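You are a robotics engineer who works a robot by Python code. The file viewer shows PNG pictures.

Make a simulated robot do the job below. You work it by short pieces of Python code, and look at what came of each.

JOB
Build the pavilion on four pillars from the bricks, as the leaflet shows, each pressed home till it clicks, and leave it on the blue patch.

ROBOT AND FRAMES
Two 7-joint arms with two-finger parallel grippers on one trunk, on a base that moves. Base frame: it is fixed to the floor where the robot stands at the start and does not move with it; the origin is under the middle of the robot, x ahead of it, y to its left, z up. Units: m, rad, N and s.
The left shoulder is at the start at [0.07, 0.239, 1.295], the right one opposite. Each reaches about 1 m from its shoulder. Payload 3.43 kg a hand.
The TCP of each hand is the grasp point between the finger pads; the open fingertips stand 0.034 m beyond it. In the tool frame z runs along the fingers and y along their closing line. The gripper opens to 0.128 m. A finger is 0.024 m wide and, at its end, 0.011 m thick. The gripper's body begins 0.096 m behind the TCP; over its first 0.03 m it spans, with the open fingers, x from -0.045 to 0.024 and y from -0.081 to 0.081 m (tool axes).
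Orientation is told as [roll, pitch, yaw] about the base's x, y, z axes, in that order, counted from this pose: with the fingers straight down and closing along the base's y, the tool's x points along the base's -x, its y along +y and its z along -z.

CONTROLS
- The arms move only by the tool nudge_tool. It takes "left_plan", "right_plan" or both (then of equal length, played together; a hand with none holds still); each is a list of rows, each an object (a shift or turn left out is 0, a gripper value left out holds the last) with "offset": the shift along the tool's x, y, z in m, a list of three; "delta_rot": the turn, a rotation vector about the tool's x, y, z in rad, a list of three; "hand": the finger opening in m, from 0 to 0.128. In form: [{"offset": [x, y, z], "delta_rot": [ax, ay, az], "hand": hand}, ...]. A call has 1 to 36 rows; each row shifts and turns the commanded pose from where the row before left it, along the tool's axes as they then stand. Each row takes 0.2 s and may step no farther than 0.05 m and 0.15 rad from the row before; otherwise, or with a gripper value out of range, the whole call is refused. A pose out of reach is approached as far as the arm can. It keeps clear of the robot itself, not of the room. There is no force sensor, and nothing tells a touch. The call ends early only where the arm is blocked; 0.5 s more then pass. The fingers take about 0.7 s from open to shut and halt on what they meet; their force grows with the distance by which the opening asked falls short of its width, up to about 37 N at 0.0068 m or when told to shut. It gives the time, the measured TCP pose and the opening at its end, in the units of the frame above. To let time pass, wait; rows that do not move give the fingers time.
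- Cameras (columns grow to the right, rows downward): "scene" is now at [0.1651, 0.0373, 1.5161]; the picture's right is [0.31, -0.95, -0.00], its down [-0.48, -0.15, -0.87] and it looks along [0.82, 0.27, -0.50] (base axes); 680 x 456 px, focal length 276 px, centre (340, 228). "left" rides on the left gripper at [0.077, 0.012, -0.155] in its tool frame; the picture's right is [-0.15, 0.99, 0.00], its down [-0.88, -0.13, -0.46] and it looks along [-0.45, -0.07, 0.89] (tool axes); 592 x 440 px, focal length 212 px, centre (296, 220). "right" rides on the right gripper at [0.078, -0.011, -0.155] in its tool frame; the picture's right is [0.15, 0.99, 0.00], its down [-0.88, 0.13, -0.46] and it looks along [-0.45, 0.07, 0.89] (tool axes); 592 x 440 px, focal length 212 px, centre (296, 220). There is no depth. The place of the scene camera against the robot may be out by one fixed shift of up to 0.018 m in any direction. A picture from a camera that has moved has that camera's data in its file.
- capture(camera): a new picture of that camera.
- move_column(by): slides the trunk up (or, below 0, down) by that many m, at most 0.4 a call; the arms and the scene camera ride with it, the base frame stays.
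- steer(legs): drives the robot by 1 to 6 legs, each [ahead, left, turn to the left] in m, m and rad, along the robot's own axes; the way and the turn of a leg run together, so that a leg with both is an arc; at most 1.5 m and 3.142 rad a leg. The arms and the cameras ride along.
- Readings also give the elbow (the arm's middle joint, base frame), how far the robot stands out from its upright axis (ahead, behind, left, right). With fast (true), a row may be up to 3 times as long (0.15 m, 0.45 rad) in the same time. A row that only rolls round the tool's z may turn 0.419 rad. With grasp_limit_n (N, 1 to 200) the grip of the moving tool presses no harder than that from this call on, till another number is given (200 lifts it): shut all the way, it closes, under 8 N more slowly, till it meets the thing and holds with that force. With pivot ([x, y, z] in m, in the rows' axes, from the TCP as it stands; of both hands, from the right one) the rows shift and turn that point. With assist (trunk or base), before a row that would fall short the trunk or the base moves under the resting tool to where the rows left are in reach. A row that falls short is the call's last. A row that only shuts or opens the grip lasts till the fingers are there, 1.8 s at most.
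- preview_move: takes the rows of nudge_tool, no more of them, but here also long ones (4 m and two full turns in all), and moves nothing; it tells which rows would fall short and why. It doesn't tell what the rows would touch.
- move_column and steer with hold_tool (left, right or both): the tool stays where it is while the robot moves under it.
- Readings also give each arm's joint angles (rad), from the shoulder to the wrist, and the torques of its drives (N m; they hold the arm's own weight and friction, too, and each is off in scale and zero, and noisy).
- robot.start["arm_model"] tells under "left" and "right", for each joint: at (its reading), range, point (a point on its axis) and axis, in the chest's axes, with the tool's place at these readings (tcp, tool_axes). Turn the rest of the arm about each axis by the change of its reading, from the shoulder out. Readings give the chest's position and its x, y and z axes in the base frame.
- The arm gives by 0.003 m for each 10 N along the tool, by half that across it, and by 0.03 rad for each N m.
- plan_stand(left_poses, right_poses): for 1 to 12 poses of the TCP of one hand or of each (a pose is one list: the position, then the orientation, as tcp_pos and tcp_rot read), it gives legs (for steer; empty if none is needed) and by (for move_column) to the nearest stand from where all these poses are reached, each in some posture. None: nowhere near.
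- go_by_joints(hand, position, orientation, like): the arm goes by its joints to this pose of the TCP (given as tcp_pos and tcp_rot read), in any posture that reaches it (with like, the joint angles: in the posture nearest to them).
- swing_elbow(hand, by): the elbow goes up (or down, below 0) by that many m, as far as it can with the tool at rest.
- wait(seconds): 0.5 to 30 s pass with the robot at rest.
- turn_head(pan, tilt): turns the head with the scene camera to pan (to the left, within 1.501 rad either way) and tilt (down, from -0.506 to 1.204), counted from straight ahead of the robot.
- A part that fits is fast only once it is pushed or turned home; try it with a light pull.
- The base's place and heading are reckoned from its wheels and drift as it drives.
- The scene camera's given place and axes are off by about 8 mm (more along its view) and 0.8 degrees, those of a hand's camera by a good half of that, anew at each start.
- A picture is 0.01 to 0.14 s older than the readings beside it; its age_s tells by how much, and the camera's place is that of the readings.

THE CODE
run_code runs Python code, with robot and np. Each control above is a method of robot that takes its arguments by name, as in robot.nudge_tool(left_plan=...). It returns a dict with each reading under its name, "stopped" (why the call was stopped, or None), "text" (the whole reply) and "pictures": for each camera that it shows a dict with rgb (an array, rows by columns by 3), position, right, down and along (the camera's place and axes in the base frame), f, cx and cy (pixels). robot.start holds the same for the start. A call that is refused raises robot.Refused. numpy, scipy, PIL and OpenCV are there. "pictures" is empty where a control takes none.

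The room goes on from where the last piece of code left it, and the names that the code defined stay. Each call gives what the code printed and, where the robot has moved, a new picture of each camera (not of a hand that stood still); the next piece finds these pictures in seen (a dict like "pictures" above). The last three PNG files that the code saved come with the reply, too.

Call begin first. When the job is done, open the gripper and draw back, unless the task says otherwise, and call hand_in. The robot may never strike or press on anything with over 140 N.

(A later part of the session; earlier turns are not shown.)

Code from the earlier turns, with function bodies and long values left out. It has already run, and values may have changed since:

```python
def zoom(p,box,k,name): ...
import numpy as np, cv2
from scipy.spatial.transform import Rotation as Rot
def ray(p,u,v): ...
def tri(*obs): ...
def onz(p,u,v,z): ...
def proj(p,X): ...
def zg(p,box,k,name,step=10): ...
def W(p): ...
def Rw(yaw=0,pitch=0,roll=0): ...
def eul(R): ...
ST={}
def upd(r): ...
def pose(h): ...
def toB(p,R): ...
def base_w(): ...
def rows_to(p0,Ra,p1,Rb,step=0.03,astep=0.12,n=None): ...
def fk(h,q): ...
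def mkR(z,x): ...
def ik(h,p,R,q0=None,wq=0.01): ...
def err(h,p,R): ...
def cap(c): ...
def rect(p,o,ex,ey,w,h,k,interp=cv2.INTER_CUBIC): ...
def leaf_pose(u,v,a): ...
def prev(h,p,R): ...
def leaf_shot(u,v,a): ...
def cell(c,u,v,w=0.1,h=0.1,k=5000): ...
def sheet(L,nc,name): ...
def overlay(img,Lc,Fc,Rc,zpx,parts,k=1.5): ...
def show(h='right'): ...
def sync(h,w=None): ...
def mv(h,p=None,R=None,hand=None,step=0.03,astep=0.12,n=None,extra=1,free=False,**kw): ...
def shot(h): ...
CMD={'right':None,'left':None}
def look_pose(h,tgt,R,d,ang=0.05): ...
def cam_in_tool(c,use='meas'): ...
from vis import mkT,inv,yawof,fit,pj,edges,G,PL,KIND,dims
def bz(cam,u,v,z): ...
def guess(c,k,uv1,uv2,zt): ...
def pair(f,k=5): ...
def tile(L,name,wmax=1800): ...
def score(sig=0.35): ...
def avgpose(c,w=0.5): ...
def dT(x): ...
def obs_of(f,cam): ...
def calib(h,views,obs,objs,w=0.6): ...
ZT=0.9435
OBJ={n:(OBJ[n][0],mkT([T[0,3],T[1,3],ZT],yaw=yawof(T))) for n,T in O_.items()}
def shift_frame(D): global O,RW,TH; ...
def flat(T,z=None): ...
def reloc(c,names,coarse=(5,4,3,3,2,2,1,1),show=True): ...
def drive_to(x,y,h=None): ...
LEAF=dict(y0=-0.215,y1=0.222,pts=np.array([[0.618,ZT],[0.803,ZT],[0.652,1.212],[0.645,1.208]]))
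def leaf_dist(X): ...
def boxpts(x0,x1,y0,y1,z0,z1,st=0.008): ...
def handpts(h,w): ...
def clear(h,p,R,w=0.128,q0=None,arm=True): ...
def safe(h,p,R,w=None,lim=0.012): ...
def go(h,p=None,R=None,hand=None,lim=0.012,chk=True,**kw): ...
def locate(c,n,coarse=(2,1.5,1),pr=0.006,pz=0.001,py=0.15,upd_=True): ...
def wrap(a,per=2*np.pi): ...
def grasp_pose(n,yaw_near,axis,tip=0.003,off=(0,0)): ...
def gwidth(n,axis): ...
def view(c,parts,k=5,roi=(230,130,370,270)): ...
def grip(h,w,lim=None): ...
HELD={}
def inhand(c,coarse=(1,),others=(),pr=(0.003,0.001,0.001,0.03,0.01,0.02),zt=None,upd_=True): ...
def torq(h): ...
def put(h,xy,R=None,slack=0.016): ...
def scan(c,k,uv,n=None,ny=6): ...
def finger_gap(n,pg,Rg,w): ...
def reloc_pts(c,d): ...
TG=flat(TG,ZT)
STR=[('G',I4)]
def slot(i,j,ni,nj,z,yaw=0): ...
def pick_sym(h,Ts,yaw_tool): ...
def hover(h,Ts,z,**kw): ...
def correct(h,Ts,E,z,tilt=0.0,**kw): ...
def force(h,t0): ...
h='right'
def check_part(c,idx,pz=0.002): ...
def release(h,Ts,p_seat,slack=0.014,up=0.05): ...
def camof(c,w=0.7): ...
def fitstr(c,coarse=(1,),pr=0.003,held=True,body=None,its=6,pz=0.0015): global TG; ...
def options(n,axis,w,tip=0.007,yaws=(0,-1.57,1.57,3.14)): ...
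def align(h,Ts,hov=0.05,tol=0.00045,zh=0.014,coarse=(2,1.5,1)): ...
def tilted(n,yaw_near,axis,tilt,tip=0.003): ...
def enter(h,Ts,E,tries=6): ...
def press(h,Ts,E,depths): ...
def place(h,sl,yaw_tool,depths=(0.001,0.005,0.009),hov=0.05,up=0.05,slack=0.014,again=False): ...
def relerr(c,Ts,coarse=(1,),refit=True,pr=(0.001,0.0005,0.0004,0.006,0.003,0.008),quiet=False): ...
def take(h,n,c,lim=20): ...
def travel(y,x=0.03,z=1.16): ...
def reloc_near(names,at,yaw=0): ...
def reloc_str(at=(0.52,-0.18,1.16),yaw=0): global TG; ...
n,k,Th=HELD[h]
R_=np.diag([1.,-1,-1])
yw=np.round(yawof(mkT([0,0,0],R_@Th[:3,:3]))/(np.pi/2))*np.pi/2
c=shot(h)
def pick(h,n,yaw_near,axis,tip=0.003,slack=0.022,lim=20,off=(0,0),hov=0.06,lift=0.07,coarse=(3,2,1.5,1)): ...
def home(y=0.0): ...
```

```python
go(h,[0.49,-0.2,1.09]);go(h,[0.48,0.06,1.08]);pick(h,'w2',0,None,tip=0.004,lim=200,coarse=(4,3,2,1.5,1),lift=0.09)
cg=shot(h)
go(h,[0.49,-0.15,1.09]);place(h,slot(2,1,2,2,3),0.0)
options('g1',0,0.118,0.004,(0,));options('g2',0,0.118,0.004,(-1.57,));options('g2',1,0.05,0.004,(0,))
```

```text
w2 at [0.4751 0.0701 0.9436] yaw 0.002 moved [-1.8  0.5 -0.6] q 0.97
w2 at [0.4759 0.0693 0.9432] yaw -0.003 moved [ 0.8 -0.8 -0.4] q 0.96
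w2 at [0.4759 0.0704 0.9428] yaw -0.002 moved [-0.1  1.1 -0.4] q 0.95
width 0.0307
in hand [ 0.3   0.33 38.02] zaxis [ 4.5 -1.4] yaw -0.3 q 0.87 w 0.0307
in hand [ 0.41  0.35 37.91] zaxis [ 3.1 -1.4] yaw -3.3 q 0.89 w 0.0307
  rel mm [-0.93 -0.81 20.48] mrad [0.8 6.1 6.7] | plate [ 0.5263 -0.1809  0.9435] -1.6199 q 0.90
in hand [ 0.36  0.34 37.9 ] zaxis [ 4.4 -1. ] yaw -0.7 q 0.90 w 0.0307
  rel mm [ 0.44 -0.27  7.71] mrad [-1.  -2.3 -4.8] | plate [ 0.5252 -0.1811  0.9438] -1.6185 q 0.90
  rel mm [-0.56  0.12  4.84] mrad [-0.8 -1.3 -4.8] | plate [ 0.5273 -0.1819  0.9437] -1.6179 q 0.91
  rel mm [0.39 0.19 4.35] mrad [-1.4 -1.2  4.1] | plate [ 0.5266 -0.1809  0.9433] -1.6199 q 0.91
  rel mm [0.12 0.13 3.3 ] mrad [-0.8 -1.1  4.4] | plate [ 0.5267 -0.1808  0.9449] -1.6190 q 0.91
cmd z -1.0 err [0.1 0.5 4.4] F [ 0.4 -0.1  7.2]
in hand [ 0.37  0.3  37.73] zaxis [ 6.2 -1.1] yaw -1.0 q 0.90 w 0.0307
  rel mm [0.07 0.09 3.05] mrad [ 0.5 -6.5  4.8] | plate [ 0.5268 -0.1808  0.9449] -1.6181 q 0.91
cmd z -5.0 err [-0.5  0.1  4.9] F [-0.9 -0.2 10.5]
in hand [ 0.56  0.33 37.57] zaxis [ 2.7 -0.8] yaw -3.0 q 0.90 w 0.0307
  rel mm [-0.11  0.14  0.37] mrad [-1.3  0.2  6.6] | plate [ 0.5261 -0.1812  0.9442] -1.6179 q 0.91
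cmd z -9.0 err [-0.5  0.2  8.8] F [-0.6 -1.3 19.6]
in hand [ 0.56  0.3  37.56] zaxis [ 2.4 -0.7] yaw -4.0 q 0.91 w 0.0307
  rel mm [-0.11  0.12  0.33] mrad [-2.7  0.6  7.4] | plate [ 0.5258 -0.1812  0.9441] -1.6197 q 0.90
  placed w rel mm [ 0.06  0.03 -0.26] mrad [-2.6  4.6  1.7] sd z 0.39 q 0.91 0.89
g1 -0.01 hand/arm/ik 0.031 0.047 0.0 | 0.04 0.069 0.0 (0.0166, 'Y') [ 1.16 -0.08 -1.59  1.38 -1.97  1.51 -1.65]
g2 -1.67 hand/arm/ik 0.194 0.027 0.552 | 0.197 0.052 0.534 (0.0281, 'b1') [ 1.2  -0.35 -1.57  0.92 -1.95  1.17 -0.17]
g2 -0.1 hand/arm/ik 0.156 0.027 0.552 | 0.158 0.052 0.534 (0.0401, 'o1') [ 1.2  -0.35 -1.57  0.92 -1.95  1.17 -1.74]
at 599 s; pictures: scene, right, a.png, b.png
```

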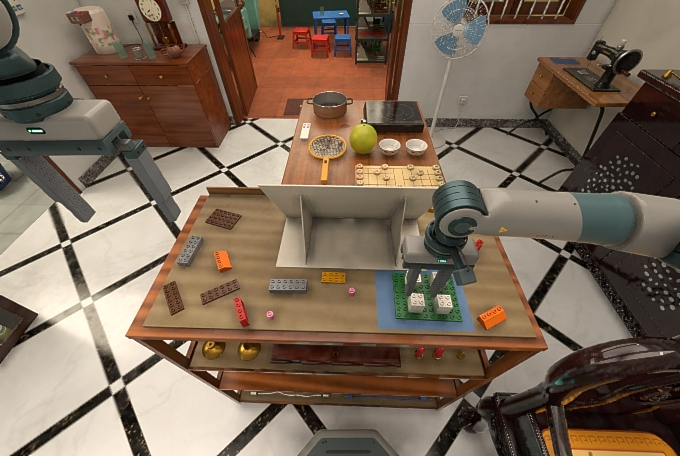

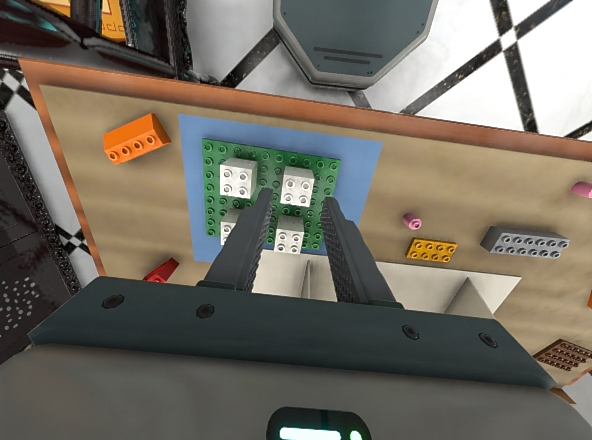

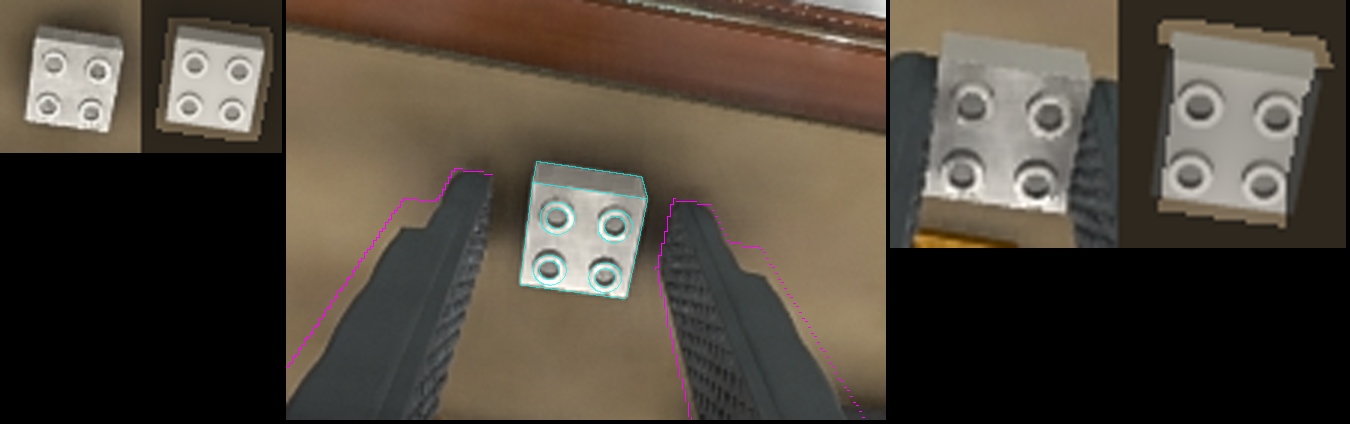

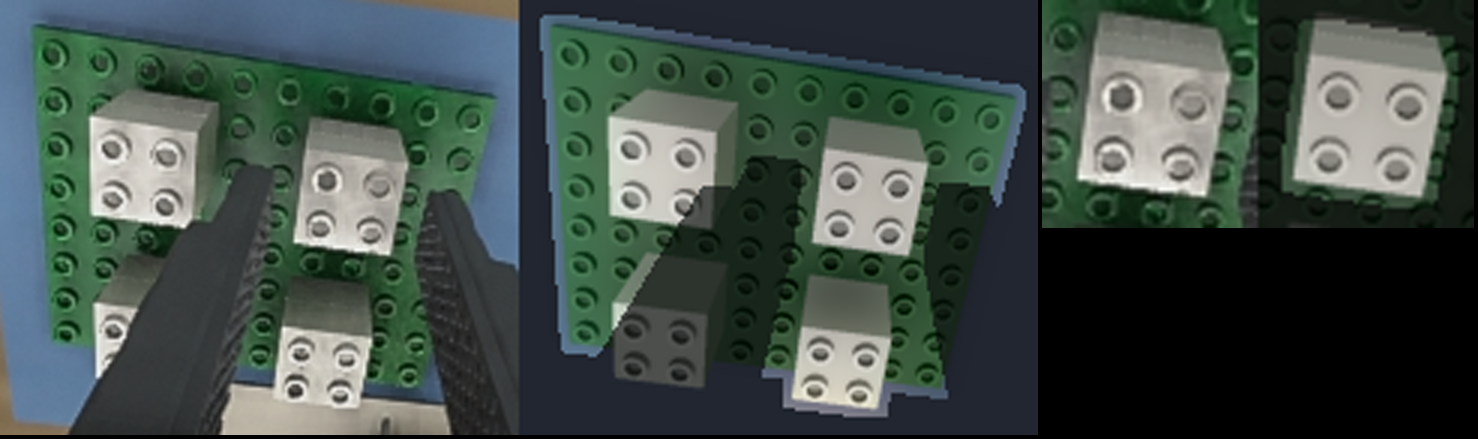

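```python
go(h,[0.49,-0.15,1.09]);go(h,[0.52,0.15,1.08]);pick(h,'g1',0,0,tip=0.004,lim=200,coarse=(4,3,2,1.5,1),lift=0.09)
go(h,[0.53,-0.15,1.11]);place(h,slot(2,5,6,2,6),0.0,depths=(0.001,0.005,0.009,0.013))
```

```text
g1 at [0.5494 0.174  0.9433] yaw 1.563 moved [ 1.5 -0.   0.5] q 0.94
g1 at [0.5486 0.1724 0.9438] yaw 1.564 moved [-0.8 -1.6  0.5] q 0.93
g1 at [0.5492 0.1724 0.9428] yaw 1.565 moved [ 0.6 -0.1 -1. ] q 0.93
width 0.0945
in hand [-0.07  0.32 38.42] zaxis [ 3.4 -0.5] yaw 0.9 q 0.91 w 0.0945
in hand [ 0.04  0.34 38.23] zaxis [2.  1.3] yaw 1.9 q 0.87 w 0.0945
  rel mm [ 0.24 -0.85 19.71] mrad [ 6.3  2.5 -1.9] | plate [ 0.5248 -0.1817  0.944 ] -1.6189 q 0.87
in hand [ 0.05  0.35 38.24] zaxis [1. 1.] yaw 1.5 q 0.87 w 0.0945
  rel mm [-0.05 -0.09  7.93] mrad [ 7.8  2.3 -1.9] | plate [ 0.5255 -0.1822  0.9437] -1.6181 q 0.89
  rel mm [-0.61  0.95  4.94] mrad [ 7.8  2.2 -1.9] | plate [ 0.526  -0.1816  0.9438] -1.6178 q 0.90
  rel mm [-0.11  0.83  5.16] mrad [ 8.   2.2 -1.8] | plate [ 0.5266 -0.1807  0.9438] -1.6177 q 0.90
  rel mm [0.75 0.66 4.67] mrad [ 7.3  1.7 -1.8] | plate [ 0.5259 -0.1819  0.9437] -1.6174 q 0.90
  rel mm [ 0.31 -0.56  4.88] mrad [ 7.7  2.2 -2. ] | plate [ 0.5262 -0.1823  0.9441] -1.6170 q 0.89
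  rel mm [ 0.28 -0.5   4.85] mrad [ 7.8  2.  -1.9] | plate [ 0.5261 -0.1823  0.9441] -1.6168 q 0.89
  rel mm [ 0.03 -0.19  3.32] mrad [6.8 1.7 2.8] | plate [ 0.5259 -0.1811  0.9438] -1.6215 q 0.89
cmd z -1.0 err [-0.   0.8  3.6] F [-1.  -1.6  8.1]
in hand [ 0.14  0.3  38.18] zaxis [-1.4  2.5] yaw 2.2 q 0.88 w 0.0945
  rel mm [-0.   -0.1   3.06] mrad [8.6 3.5 2.1] | plate [ 0.5259 -0.1808  0.9441] -1.6226 q 0.90
cmd z -5.0 err [ 1.  -0.3  6.6] F [-2.5 -3.2 16.8]
in hand [ 0.24  0.29 38.1 ] zaxis [-4.4  1.9] yaw 2.1 q 0.88 w 0.0945
  rel mm [-0.04 -0.02  2.68] mrad [11.4  4.4  2.1] | plate [ 0.5268 -0.1822  0.9435] -1.6225 q 0.90
cmd z -9.0 err [-0.4  0.   8.6] F [-2.6 -3.5 18.4]
in hand [ 0.13  0.29 38.16] zaxis [-0.8  2.4] yaw 2.5 q 0.88 w 0.0945
  rel mm [ 0.02 -0.12  0.24] mrad [6.2 5.6 1.5] | plate [ 0.5255 -0.1818  0.9439] -1.6223 q 0.90
cmd z -13.0 err [-0.5 -0.2 12.3] F [-3.9 -2.8 25.4]
in hand [ 0.17  0.25 38.06] zaxis [-0.3  3.6] yaw 3.5 q 0.88 w 0.0945
  rel mm [-0.01 -0.12 -0.06] mrad [5.2 0.4 0.7] | plate [ 0.5254 -0.1815  0.944 ] -1.6236 q 0.91
  placed g rel mm [-0.   -0.09 -0.4 ] mrad [7.8 1.8 1. ] sd z 0.17 q 0.87 0.90
at 630 s; pictures: scene, right, a.png, b.png
```

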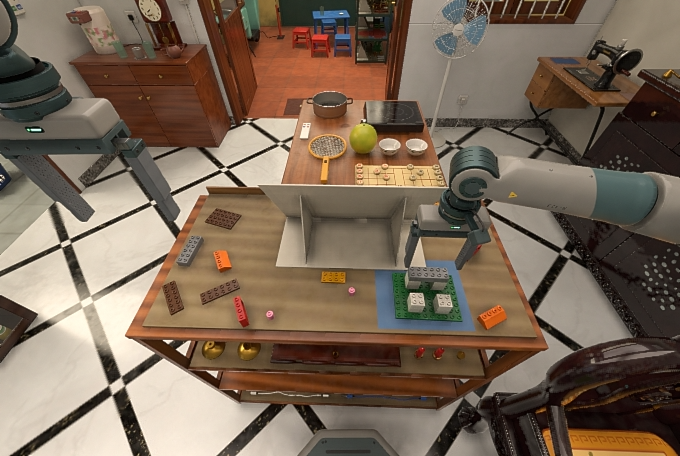

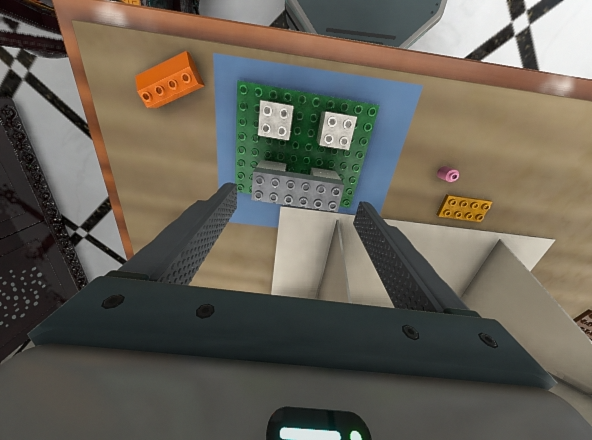

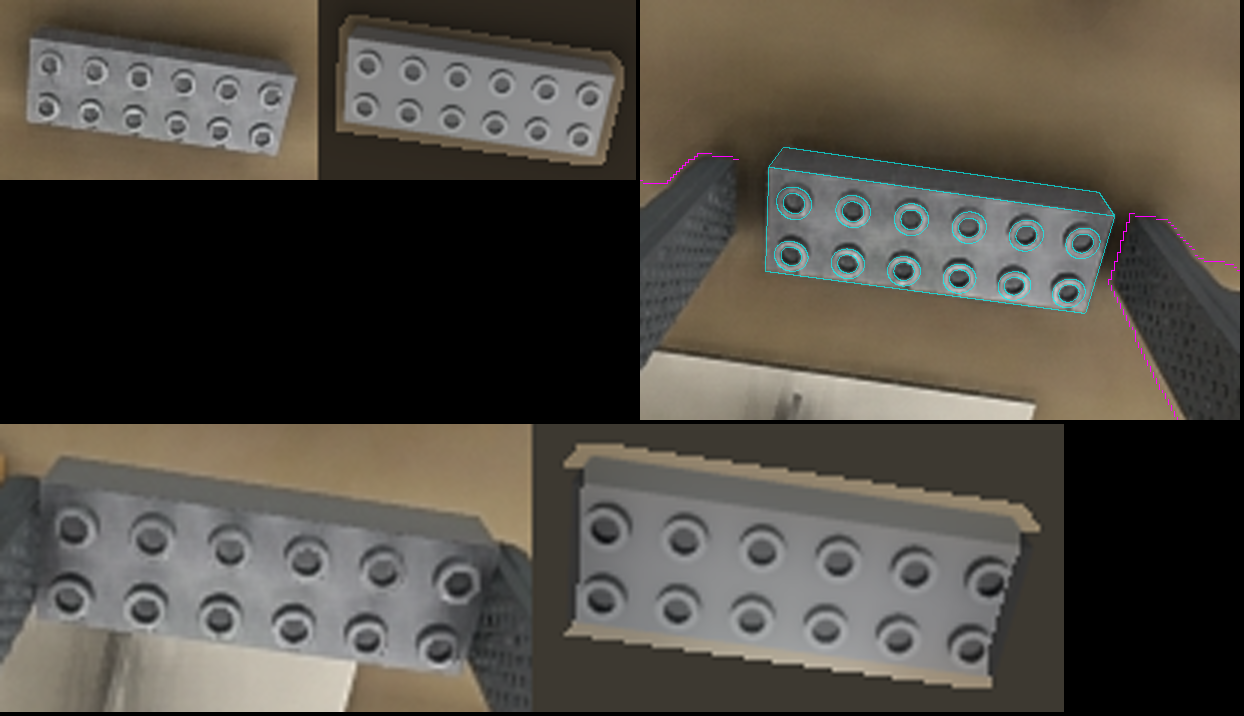

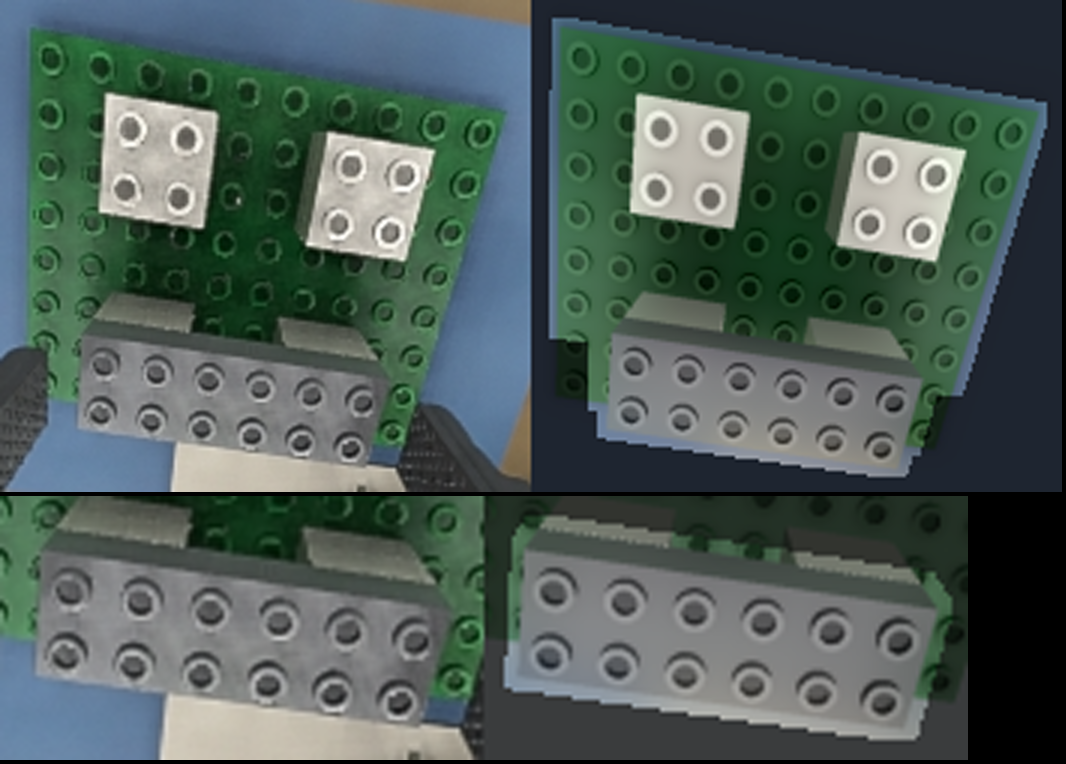

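```python
travel(0.72);c=reloc_near(['b1','g2','o1','b2'],[0.6,0.42,1.12])
options('g2',0,0.118,0.004,(-1.57,))
pick(h,'g2',-1.57,0,tip=0.004,lim=200,lift=0.09);home()
place(h,slot(2,1,6,2,6),0.0,depths=(0.001,0.005,0.009,0.014))
```

```text
None [0.0313 0.7195 0.0025]
reloc [ 1.3314  2.3998 -1.0471] -0.006812501687770602 0.89
g2 -1.67 hand/arm/ik 0.194 0.12 0.0 | 0.197 0.127 0.0 (0.0281, 'b1') [ 1.08  0.65 -1.32  1.54 -1.96  1.5  -0.62]
g2 at [0.663  0.4718 0.9435] yaw -0.098 moved [-1.  -0.3 -0. ] q 0.93
g2 at [0.6641 0.4723 0.944 ] yaw -0.097 moved [1.1 0.5 0.6] q 0.91
g2 at [0.6634 0.4725 0.9441] yaw -0.098 moved [-0.6  0.2  0. ] q 0.90
width 0.0946
in hand [ 0.3   0.44 37.72] zaxis [ 4.2 -3.9] yaw 0.5 q 0.89 w 0.0946
None [0.033  0.0004 0.0053]
reloc str [ 1.7 -2.3  0. ] -0.0011 q 0.90
in hand [ 0.41  0.4  37.62] zaxis [-2.9 -3.9] yaw -0.8 q 0.91 w 0.0946
  rel mm [-0.59  0.96 19.95] mrad [ 3.3 -3.6  1.7] | plate [ 0.5267 -0.1816  0.9445] -1.6183 q 0.88
in hand [ 0.43  0.39 37.64] zaxis [-4.4 -3.3] yaw -0.8 q 0.91 w 0.0946
  rel mm [-0.33 -0.04  7.54] mrad [ 5.9 -3.9  1.8] | plate [ 0.5258 -0.1808  0.944 ] -1.6189 q 0.88
  rel mm [ 0.42 -0.18  5.74] mrad [ 5.2 -2.9  1.8] | plate [ 0.526  -0.1805  0.9443] -1.6198 q 0.87
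  rel mm [-0.12 -0.26  4.89] mrad [ 6.2 -2.7  1.8] | plate [ 0.5259 -0.1807  0.9442] -1.6201 q 0.87
  rel mm [0.12 0.15 3.4 ] mrad [ 3.8 -4.2  0.4] | plate [ 0.5264 -0.1814  0.943 ] -1.6187 q 0.87
cmd z -1.0 err [-0.7 -0.4  3.6] F [-1.1 -1.3  9.2]
in hand [ 0.44  0.38 37.59] zaxis [-4.2 -2.9] yaw -0.9 q 0.88 w 0.0946
  rel mm [0.14 0.17 3.1 ] mrad [ 4.4 -2.9  0.3] | plate [ 0.5263 -0.1815  0.9433] -1.6178 q 0.87
cmd z -5.0 err [-0.6 -0.2  8.1] F [-2.5 -0.8 17.2]
in hand [ 0.43  0.36 37.6 ] zaxis [-4.3 -2.3] yaw -0.5 q 0.88 w 0.0946
  rel mm [0.1  0.16 2.7 ] mrad [ 3.3 -3.7  0.3] | plate [ 0.5263 -0.1812  0.9442] -1.6181 q 0.87
cmd z -9.0 err [-0.6 -0.   9.3] F [-3.2 -2.7 21. ]
in hand [ 0.39  0.36 37.59] zaxis [-2.7 -2.6] yaw -0.8 q 0.89 w 0.0946
  rel mm [ 0.1   0.12 -0.17] mrad [ 1.4 -3.5  0.8] | plate [ 0.5264 -0.1811  0.9443] -1.6183 q 0.88
cmd z -14.0 err [-0.6  0.1 14.2] F [-4.  -3.7 29.9]
in hand [ 0.42  0.35 37.55] zaxis [-3.5 -2.5] yaw -0.7 q 0.89 w 0.0946
  rel mm [ 0.11  0.14 -0.18] mrad [ 1.6 -3.6  0.6] | plate [ 0.5264 -0.1811  0.9442] -1.6182 q 0.87
  placed g rel mm [ 0.05 -0.01 -0.29] mrad [ 4.2 -1.9 -0.1] sd z 0.14 q 0.89 0.86
at 673 s; pictures: scene, right, left, a.png, b.png
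```

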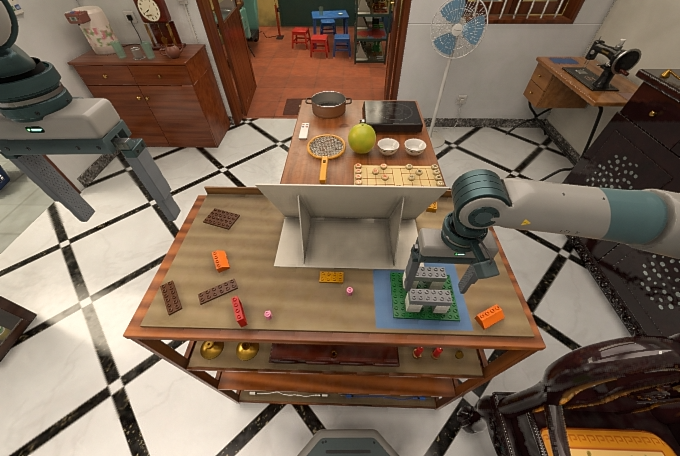

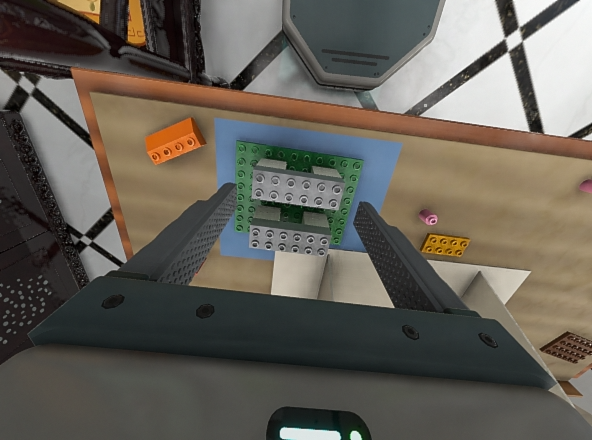

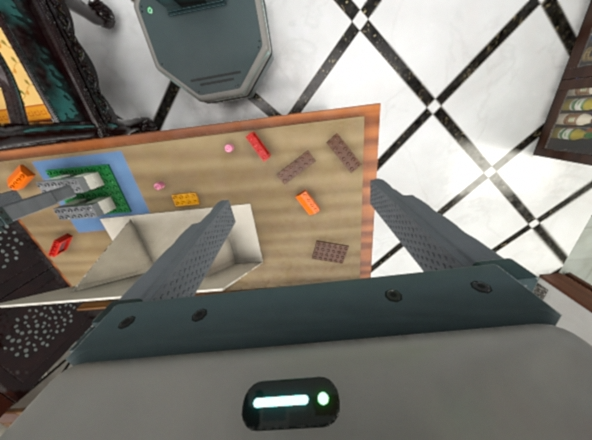

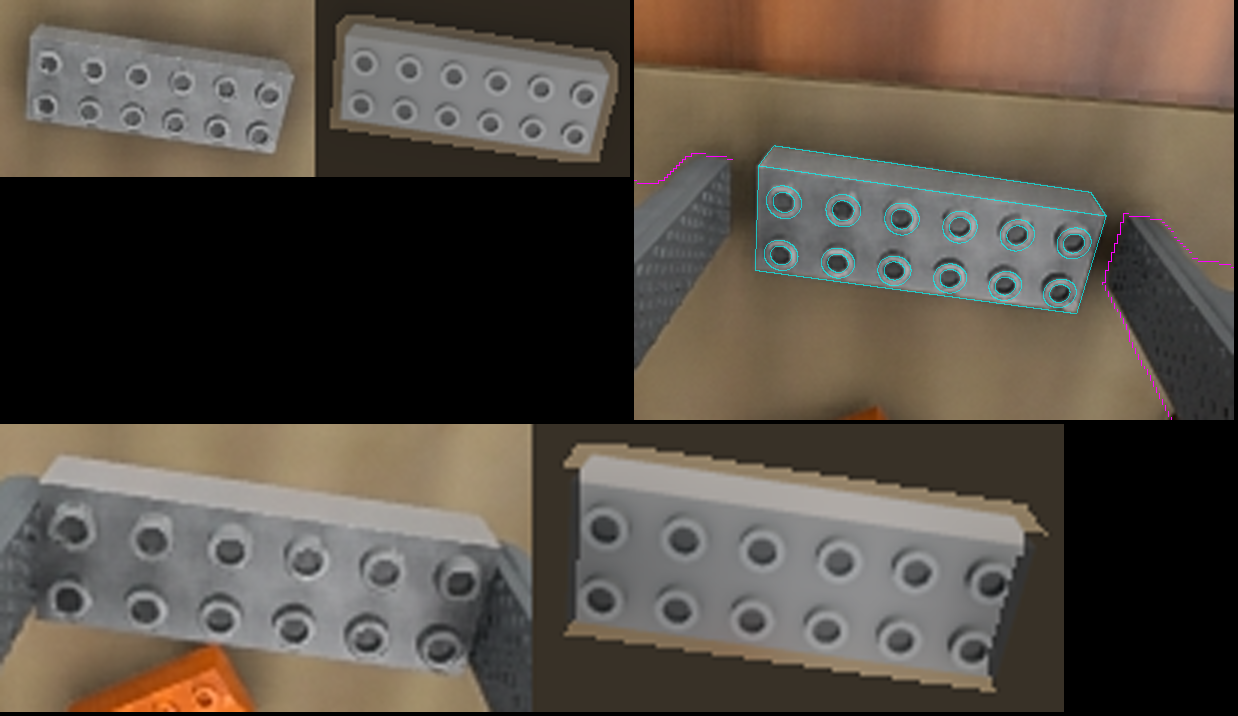

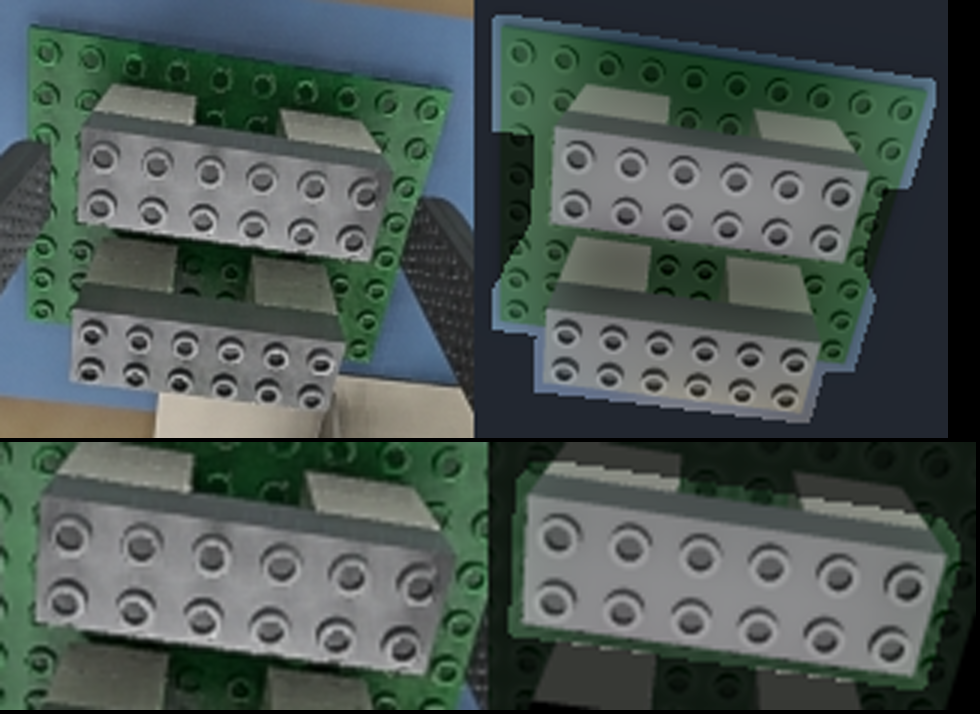

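```python
LEAF['pts']=np.array([[0.598,ZT],[0.805,ZT],[0.652,1.21],[0.638,1.205]])
T=TG@slot(3,1,2,6,9);pp=T[:3,3]+[0,0,0.035];Rp=Rw(yawof(TG))
print(clear(h,pp,Rp,0.11),clear(h,pp+[0,0,0.05],Rp,0.11)[:3])
travel(0.62);c=reloc_near(['b1','o1','b2'],[0.56,0.40,1.11])
options('b2',0,0.118,0.001,(0,-1.57));options('b1',0,0.118,0.001,(0,-1.57))
pick(h,'b1',-1.0,0,tip=0.0012,lim=200,lift=0.09)
```

```text
(np.float64(0.013), np.float64(0.083), np.float64(0.0), array([ 1.0485,  0.6875, -1.2959,  2.0701, -1.9547,  1.6952, -0.2104])) (np.float64(0.021), np.float64(0.116), np.float64(0.0))
None [0.0227 0.6364 0.0074]
reloc [-2.3856  6.205  -0.9671] -0.003594776075418405 0.82
b2 0.51 hand/arm/ik 0.065 0.106 0.0 | 0.069 0.122 0.0 (0.0211, 'b1') [ 1.12  0.92 -1.55  1.97 -1.96  1.37 -2.55]
b2 -2.63 hand/arm/ik 0.064 0.11 0.0 | 0.069 0.121 0.0 (0.0211, 'b1') [ 0.78  0.86 -1.08  1.97 -2.07  1.62  0.47]
b1 -0.96 hand/arm/ik 0.211 0.15 0.0 | 0.216 0.149 0.0 (0.0456, 'b2') [ 0.96  0.67 -1.36  2.01 -2.07  1.6  -0.9 ]
b1 at [0.5205 0.4676 0.9431] yaw 0.610 moved [ 2.1 -1.2  0.6] q 0.90
b1 at [0.5194 0.4683 0.9437] yaw 0.608 moved [-1.   0.7  0.6] q 0.90
b1 at [0.5198 0.4681 0.9445] yaw 0.610 moved [ 0.4 -0.2  0.8] q 0.91
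width 0.0945
in hand [-1.35  0.44 35.46] zaxis [-0.  -0.9] yaw -3.2 q 0.86 w 0.0945
at 688 s; pictures: scene, right, left, a.png
```

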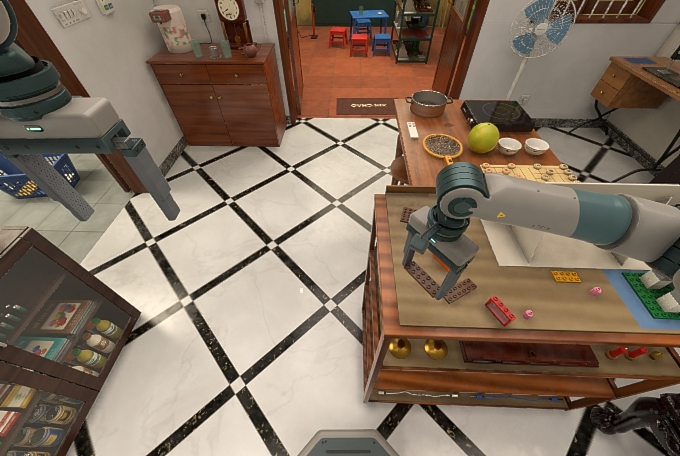

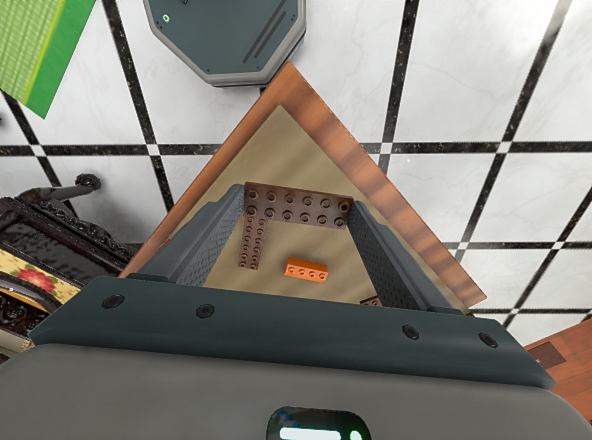

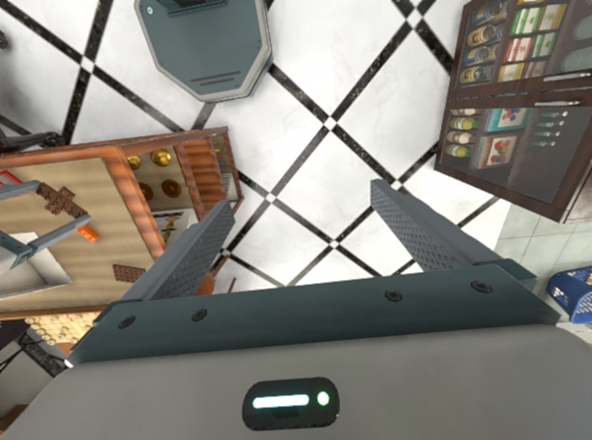

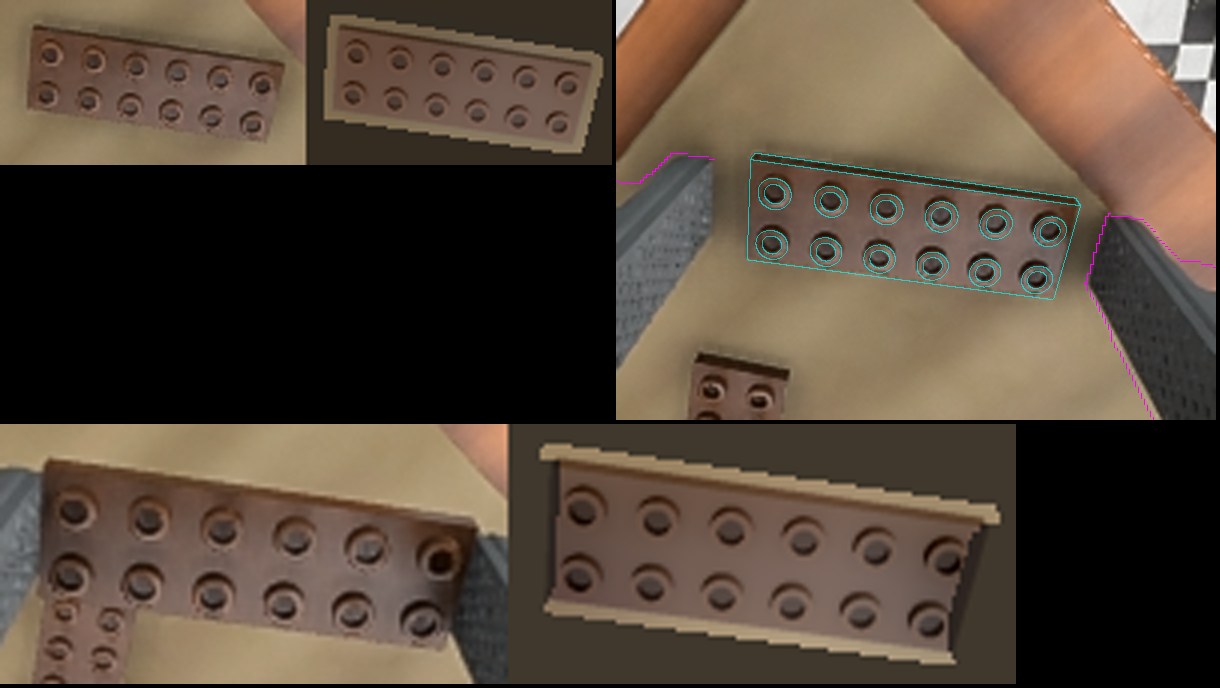

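```python
def hover(h,Ts,z,bias=(0,0),**kw):
    T=TG@mkT([bias[0],bias[1],0])@Ts@mkT([0,0,z])@inv(HELD[h][2]);return go(h,T[:3,3],T[:3,:3],lim=0.006,**kw)
def align(h,Ts,hov=0.05,tol=0.0005,zh=0.014,coarse=(2,1.5,1),bias=(0,0)):
    b=Ts[:3,:3].T@np.array([bias[0],bias[1],0])
    def cor(E,z,g=1.0,gy=1.0,bb=None):
        E2=E.copy();E2[:3,3]-=b if bb is None else bb;E2[:2,3]*=g;E2[:3,:3]=Rot.from_rotvec(Rot.from_matrix(E[:3,:3]).as_rotvec()*gy).as_matrix();correct(h,Ts,E2,z)
    hover(h,Ts,hov,bias);hover(h,Ts,zh+0.006,bias,extra=3);c=shot(h);E,f,fh=relerr(c,Ts,coarse)
    if f['q']<0.7 or np.hypot(*(E[:2,3]-b[:2]))>0.007: tile([pair(f,3),pair(fh,4)],'a.png');raise RuntimeError('check the fit')
    cor(E,0.009 if not any(bias) else zh,0.9,0.7);c=shot(h);E,f,fh=relerr(c,Ts,())
    if any(bias): cor(E,0.0052,0.7,0.45);c=shot(h);E,f,fh=relerr(c,Ts,(),refit=False)
    for i in range(5):
        cor(E,0.0050,0.6 if i else 0.8,0.45,np.zeros(3));c=shot(h);E,f,fh=relerr(c,Ts,(),refit=False)
        a=dims(HELD[h][1])[0];yw=abs(Rot.from_matrix(E[:3,:3]).as_rotvec()[2])*(HELD[h][1]!='p')
        if np.hypot(*E[:2,3])<tol and yw*a<0.0003: break
    return E,f,c
def release(h,Ts,p_seat,slack=0.014,up=0.05):
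    n,k,Th=HELD[h];mv(h,p_seat,step=0.004,extra=2);grip(h,min(ST[h+'_grip_width']+slack,0.128));STR.append((k,Ts));del HELD[h]
    mv(h,p_seat+[0,0,0.022],step=0.008,extra=3);c=shot(h);f,g=check_part(c,len(STR)-1);go(h,p_seat+[0,0,up],chk=False,lim=0.006);return c,f,g
def place(h,sl,yaw_tool,depths=(0.001,0.005,0.009),hov=0.05,up=0.05,slack=0.014,again=False,bias=(0,0),zh=0.014):
    Ts=pick_sym(h,sl,yaw_tool)
    if again: c=shot(h);E,f,fh=relerr(c,Ts,(),refit=False);E[:3,:3]=np.eye(3);correct(h,Ts,E,0.0048);c=shot(h);E,f,fh=relerr(c,Ts,(),refit=False)
    else: E,f,c=align(h,Ts,hov,bias=bias,zh=zh)
    E,ps,c=press(h,Ts,E,depths);globals().update(LAST=(Ts,ps))
    if E[2,3]>0.0006: raise RuntimeError('not home')
    c,f,g=release(h,Ts,ps,slack,up);tile([pair(f,3),pair(g,4)],'b.png');return c
home();go(h,[0.49,-0.18,1.12],Rw(-1.62))
place(h,slot(3,1,2,6,9,np.pi/2),-1.62,depths=(0.001,0.005,0.009,0.013))
```

```text
None [ 0.0384 -0.0032  0.013 ]
reloc str [ 0.4 -6.4  0. ] -0.0035 q 0.82
in hand [-1.07  0.51 35.22] zaxis [-0.9 -1.9] yaw -1.6 q 0.77 w 0.0945
  rel mm [-0.74  1.4  19.33] mrad [-1.8 -0.  -2.9] | plate [ 0.5269 -0.1815  0.9444] -1.6204 q 0.84
in hand [-1.03  0.45 35.12] zaxis [ 0. -2.] yaw -1.6 q 0.79 w 0.0945
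  rel mm [-0.46 -0.45  8.51] mrad [-2.2 -1.1 -3.6] | plate [ 0.5265 -0.1807  0.9432] -1.6204 q 0.85
  rel mm [ 0.01 -0.21  5.65] mrad [-2.6  1.1  5.3] | plate [ 0.5266 -0.1807  0.9448] -1.6205 q 0.85
  rel mm [0.06 0.03 3.49] mrad [-2.6 -0.5 -0.7] | plate [ 0.5272 -0.1809  0.9436] -1.6152 q 0.86
cmd z -1.0 err [-0.2  0.8  3.9] F [-1.  -0.3  6.9]
in hand [-1.    0.42 34.98] zaxis [ 1.7 -2.2] yaw -1.7 q 0.82 w 0.0945
  rel mm [0.06 0.06 3.43] mrad [-3.5 -1.5 -0.3] | plate [ 0.527  -0.1807  0.944 ] -1.6146 q 0.85
cmd z -5.0 err [-0.1  1.   7. ] F [-2.2 -1.2 15.2]
in hand [-0.98  0.45 34.96] zaxis [-1.3 -2.2] yaw -2.7 q 0.82 w 0.0945
  rel mm [0.1  0.11 3.11] mrad [-1.5 -2.2  0.4] | plate [ 0.5271 -0.1805  0.9434] -1.6142 q 0.86
cmd z -9.0 err [-0.8  0.2  9.1] F [-2.5 -2.  18. ]
in hand [-1.03  0.41 35.02] zaxis [ 0.2 -2.4] yaw -2.3 q 0.85 w 0.0945
  rel mm [0.04 0.   0.16] mrad [-2.6 -1.6 -0.2] | plate [ 0.5264 -0.1812  0.9444] -1.6140 q 0.87
cmd z -13.0 err [-0.8  0.2 13. ] F [-4.  -3.1 26.8]
in hand [-1.09  0.45 35.07] zaxis [ 3.7 -2.6] yaw -1.7 q 0.83 w 0.0945
  rel mm [ 0.09 -0.05  0.04] mrad [-3.9 -2.6 -0.6] | plate [ 0.5264 -0.1813  0.9444] -1.6163 q 0.86
  placed b rel mm [ 0.06 -0.09 -0.16] mrad [-1.4 -0.1 -1.4] sd z 0.31 q 0.83 0.84
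at 712 s; pictures: scene, right, left, b.png
```

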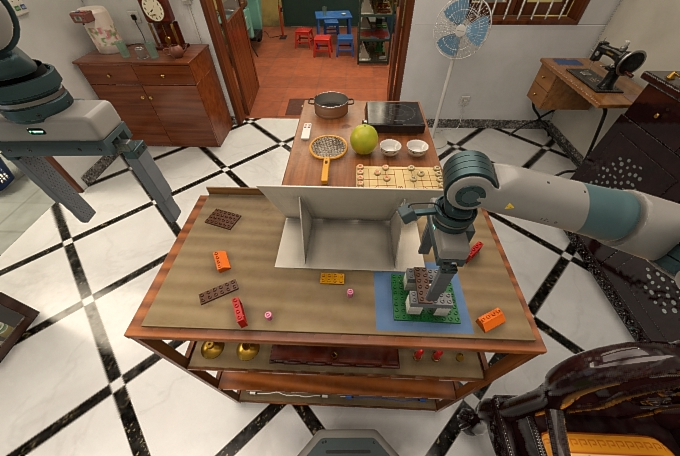

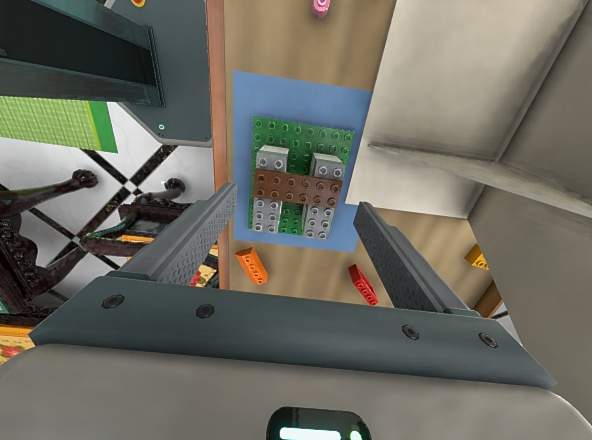

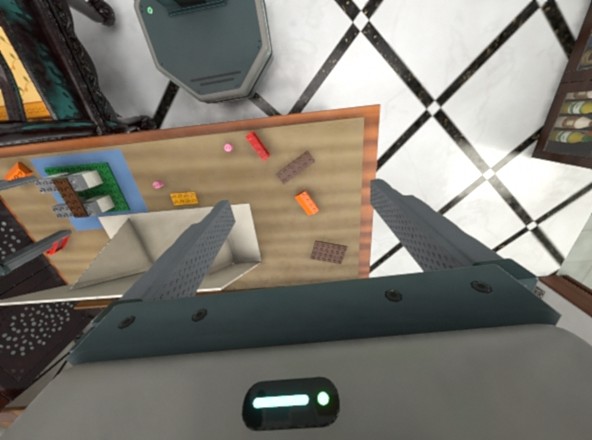

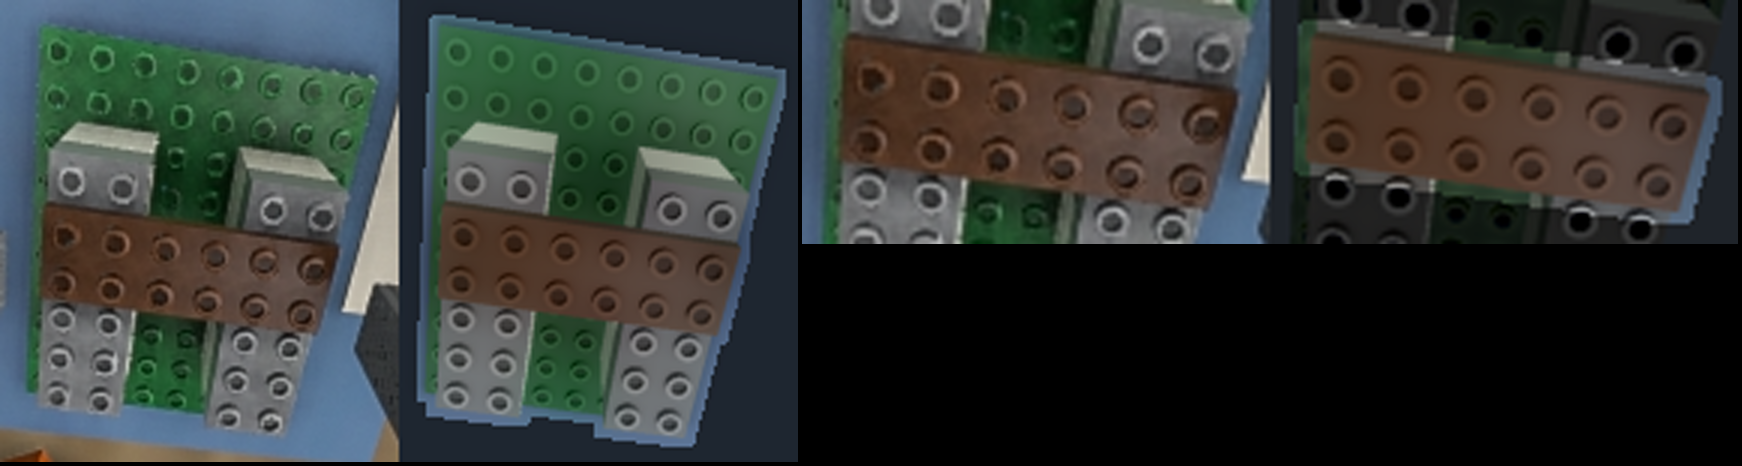

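```python
go(h,[0.49,-0.18,1.13]);travel(0.62);c=reloc_near(['o1','b2','r1','p2'],[0.56,0.36,1.11])
pick(h,'b2',0.5,0,tip=0.0012,lim=200,lift=0.09)
home();go(h,[0.49,-0.18,1.12],Rw(-1.62))
place(h,slot(5,1,2,6,9,np.pi/2),-1.62,depths=(0.001,0.005,0.009,0.013),bias=(0.0016,0))
```

```text
None [0.0251 0.6209 0.0135]
reloc [-1.8792  0.6112  0.4958] -0.005884941874591651 0.87
b2 at [0.5368 0.3505 0.9431] yaw -1.061 moved [-0.1 -0.5 -0.4] q 0.92
b2 at [0.5373 0.3511 0.9443] yaw -1.061 moved [0.5 0.6 1.3] q 0.92
b2 at [0.5365 0.3515 0.9436] yaw -1.059 moved [-0.8  0.4 -0.7] q 0.92
width 0.0948
in hand [-0.45  0.24 35.54] zaxis [-1.8 -1.8] yaw -3.0 q 0.89 w 0.0948
None [0.0271 0.0006 0.0093]
reloc str [ 0.7 -5.8  0. ] -0.0004 q 0.80
Traceback (most recent call last):
  File "code70", line 4, in <module>
    home();go(h,[0.49,-0.18,1.12],Rw(-1.62))
    ~~~~^^
  File "code64", line 5, in home
    drive_to(0.03,y,0.0 if abs(bh)>0.02 else None);reloc_str()
                                                   ~~~~~~~~~^^
  File "code60", line 6, in reloc_str
    if f['q']<0.8: tile([pair(f,3)],'a.png');raise RuntimeError('reloc')
                                             ^^^^^^^^^^^^^^^^^^^^^^^^^^^
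RuntimeError: reloc
at 737 s; pictures: scene, right, left, a.png
```

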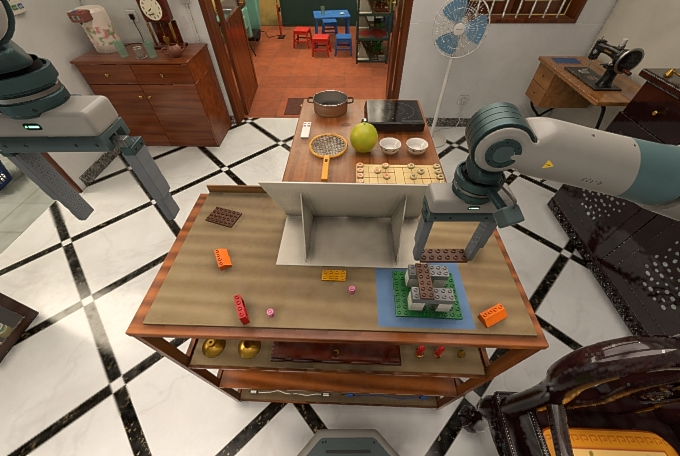

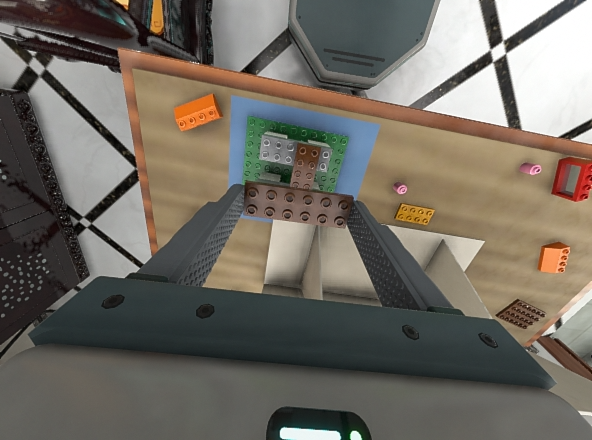

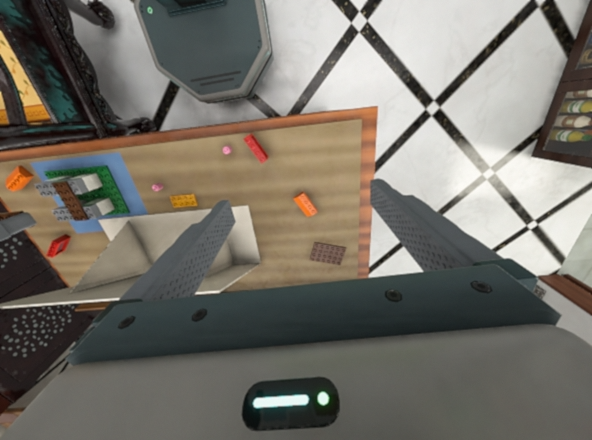

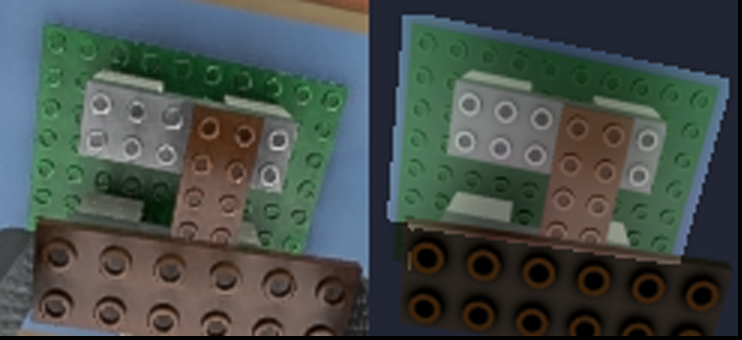

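```python
T0=mkT([-0.0007,0.0058,0])@TG;shift_frame(TG@inv(T0));TG=T0
def reloc_str(at=(0.54,-0.18,1.17),yaw=0):
    global TG
    go(h,at,Rw(yaw),extra=3);c=shot(h);T0=TG.copy();f=fitstr(c,coarse=(5,4,3,3,2,2,1),pr=0.02,its=3)
    print('reloc str',np.round((TG[:3,3]-T0[:3,3])*1000,1),round(yawof(TG)-yawof(T0),4),'q %.2f'%f['q'])
    if f['q']<0.72: TG=T0;tile([pair(f,3)],'a.png');raise RuntimeError('reloc')
    shift_frame(TG@inv(T0));TG=T0
go(h,[0.49,-0.18,1.12],Rw(-1.62))
place(h,slot(5,1,2,6,9,np.pi/2),-1.62,depths=(0.001,0.005,0.009,0.013),bias=(0.0016,0))
```

```text
in hand [-0.11  0.5  35.35] zaxis [-1.3 -2.2] yaw 0.0 q 0.83 w 0.0948
  rel mm [-0.89  1.61 19.96] mrad [-2.4  3.5  0.5] | plate [ 0.527  -0.1804  0.9438] -1.6173 q 0.78
in hand [-0.11  0.44 35.24] zaxis [ 0.6 -2.5] yaw -0.5 q 0.80 w 0.0948
  rel mm [ 0.17  1.06 14.2 ] mrad [-0.7  4.   1. ] | plate [ 0.5278 -0.1807  0.9435] -1.6173 q 0.80
  rel mm [-0.12  1.22  4.08] mrad [-1.7  5.2  1.1] | plate [ 0.5273 -0.181   0.945 ] -1.6176 q 0.82
  rel mm [0.8  0.59 5.36] mrad [-0.9  4.2  0.9] | plate [ 0.5279 -0.1804  0.9439] -1.6175 q 0.82
  rel mm [-0.54  0.13  4.45] mrad [-1.3  5.2  1.3] | plate [ 0.5275 -0.1824  0.9437] -1.6165 q 0.82
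  rel mm [0.31 0.33 5.51] mrad [-1.4  4.2  1.1] | plate [ 0.5276 -0.181   0.9439] -1.6181 q 0.82
  rel mm [-0.03  0.07  3.42] mrad [-2.1  5.2 -1. ] | plate [ 0.5269 -0.1813  0.9436] -1.6160 q 0.83
cmd z -1.0 err [-0.1 -0.8  3.6] F [-1.  -1.6  7.9]
in hand [ 0.13  0.44 34.8 ] zaxis [-0.4 -1.9] yaw -2.3 q 0.86 w 0.0948
  rel mm [-0.05 -0.19  3.58] mrad [-1.1  4.5  0.8] | plate [ 0.5269 -0.1817  0.9439] -1.6142 q 0.83
cmd z -5.0 err [1.  0.2 6.6] F [-2.3 -1.1 16.1]
in hand [ 0.19  0.44 34.76] zaxis [-3.1 -2.4] yaw -2.4 q 0.85 w 0.0948
  rel mm [-0.06 -0.28  3.22] mrad [-4.6  5.8  1. ] | plate [ 0.5279 -0.1806  0.9433] -1.6142 q 0.84
cmd z -9.0 err [1.4 0.1 8.4] F [-2.3 -1.  18.2]
in hand [ 0.14  0.43 34.77] zaxis [-0.9 -2.2] yaw -1.9 q 0.83 w 0.0948
  rel mm [-0.07 -0.21  0.42] mrad [-2.8  4.3  0.6] | plate [ 0.5283 -0.1807  0.9439] -1.6144 q 0.83
cmd z -13.0 err [ 1.4  0.1 12.4] F [-3.7 -2.1 25.9]
in hand [ 0.06  0.42 34.87] zaxis [ 2.2 -2. ] yaw -1.8 q 0.87 w 0.0948
  rel mm [-0.05 -0.16  0.38] mrad [0.6 3.8 0.4] | plate [ 0.5284 -0.1807  0.9438] -1.6143 q 0.83
  placed b rel mm [-0.02 -0.06  0.11] mrad [-3.4 -6.1 -3.2] sd z 0.25 q 0.85 0.82
at 756 s; pictures: scene, right, b.png
```

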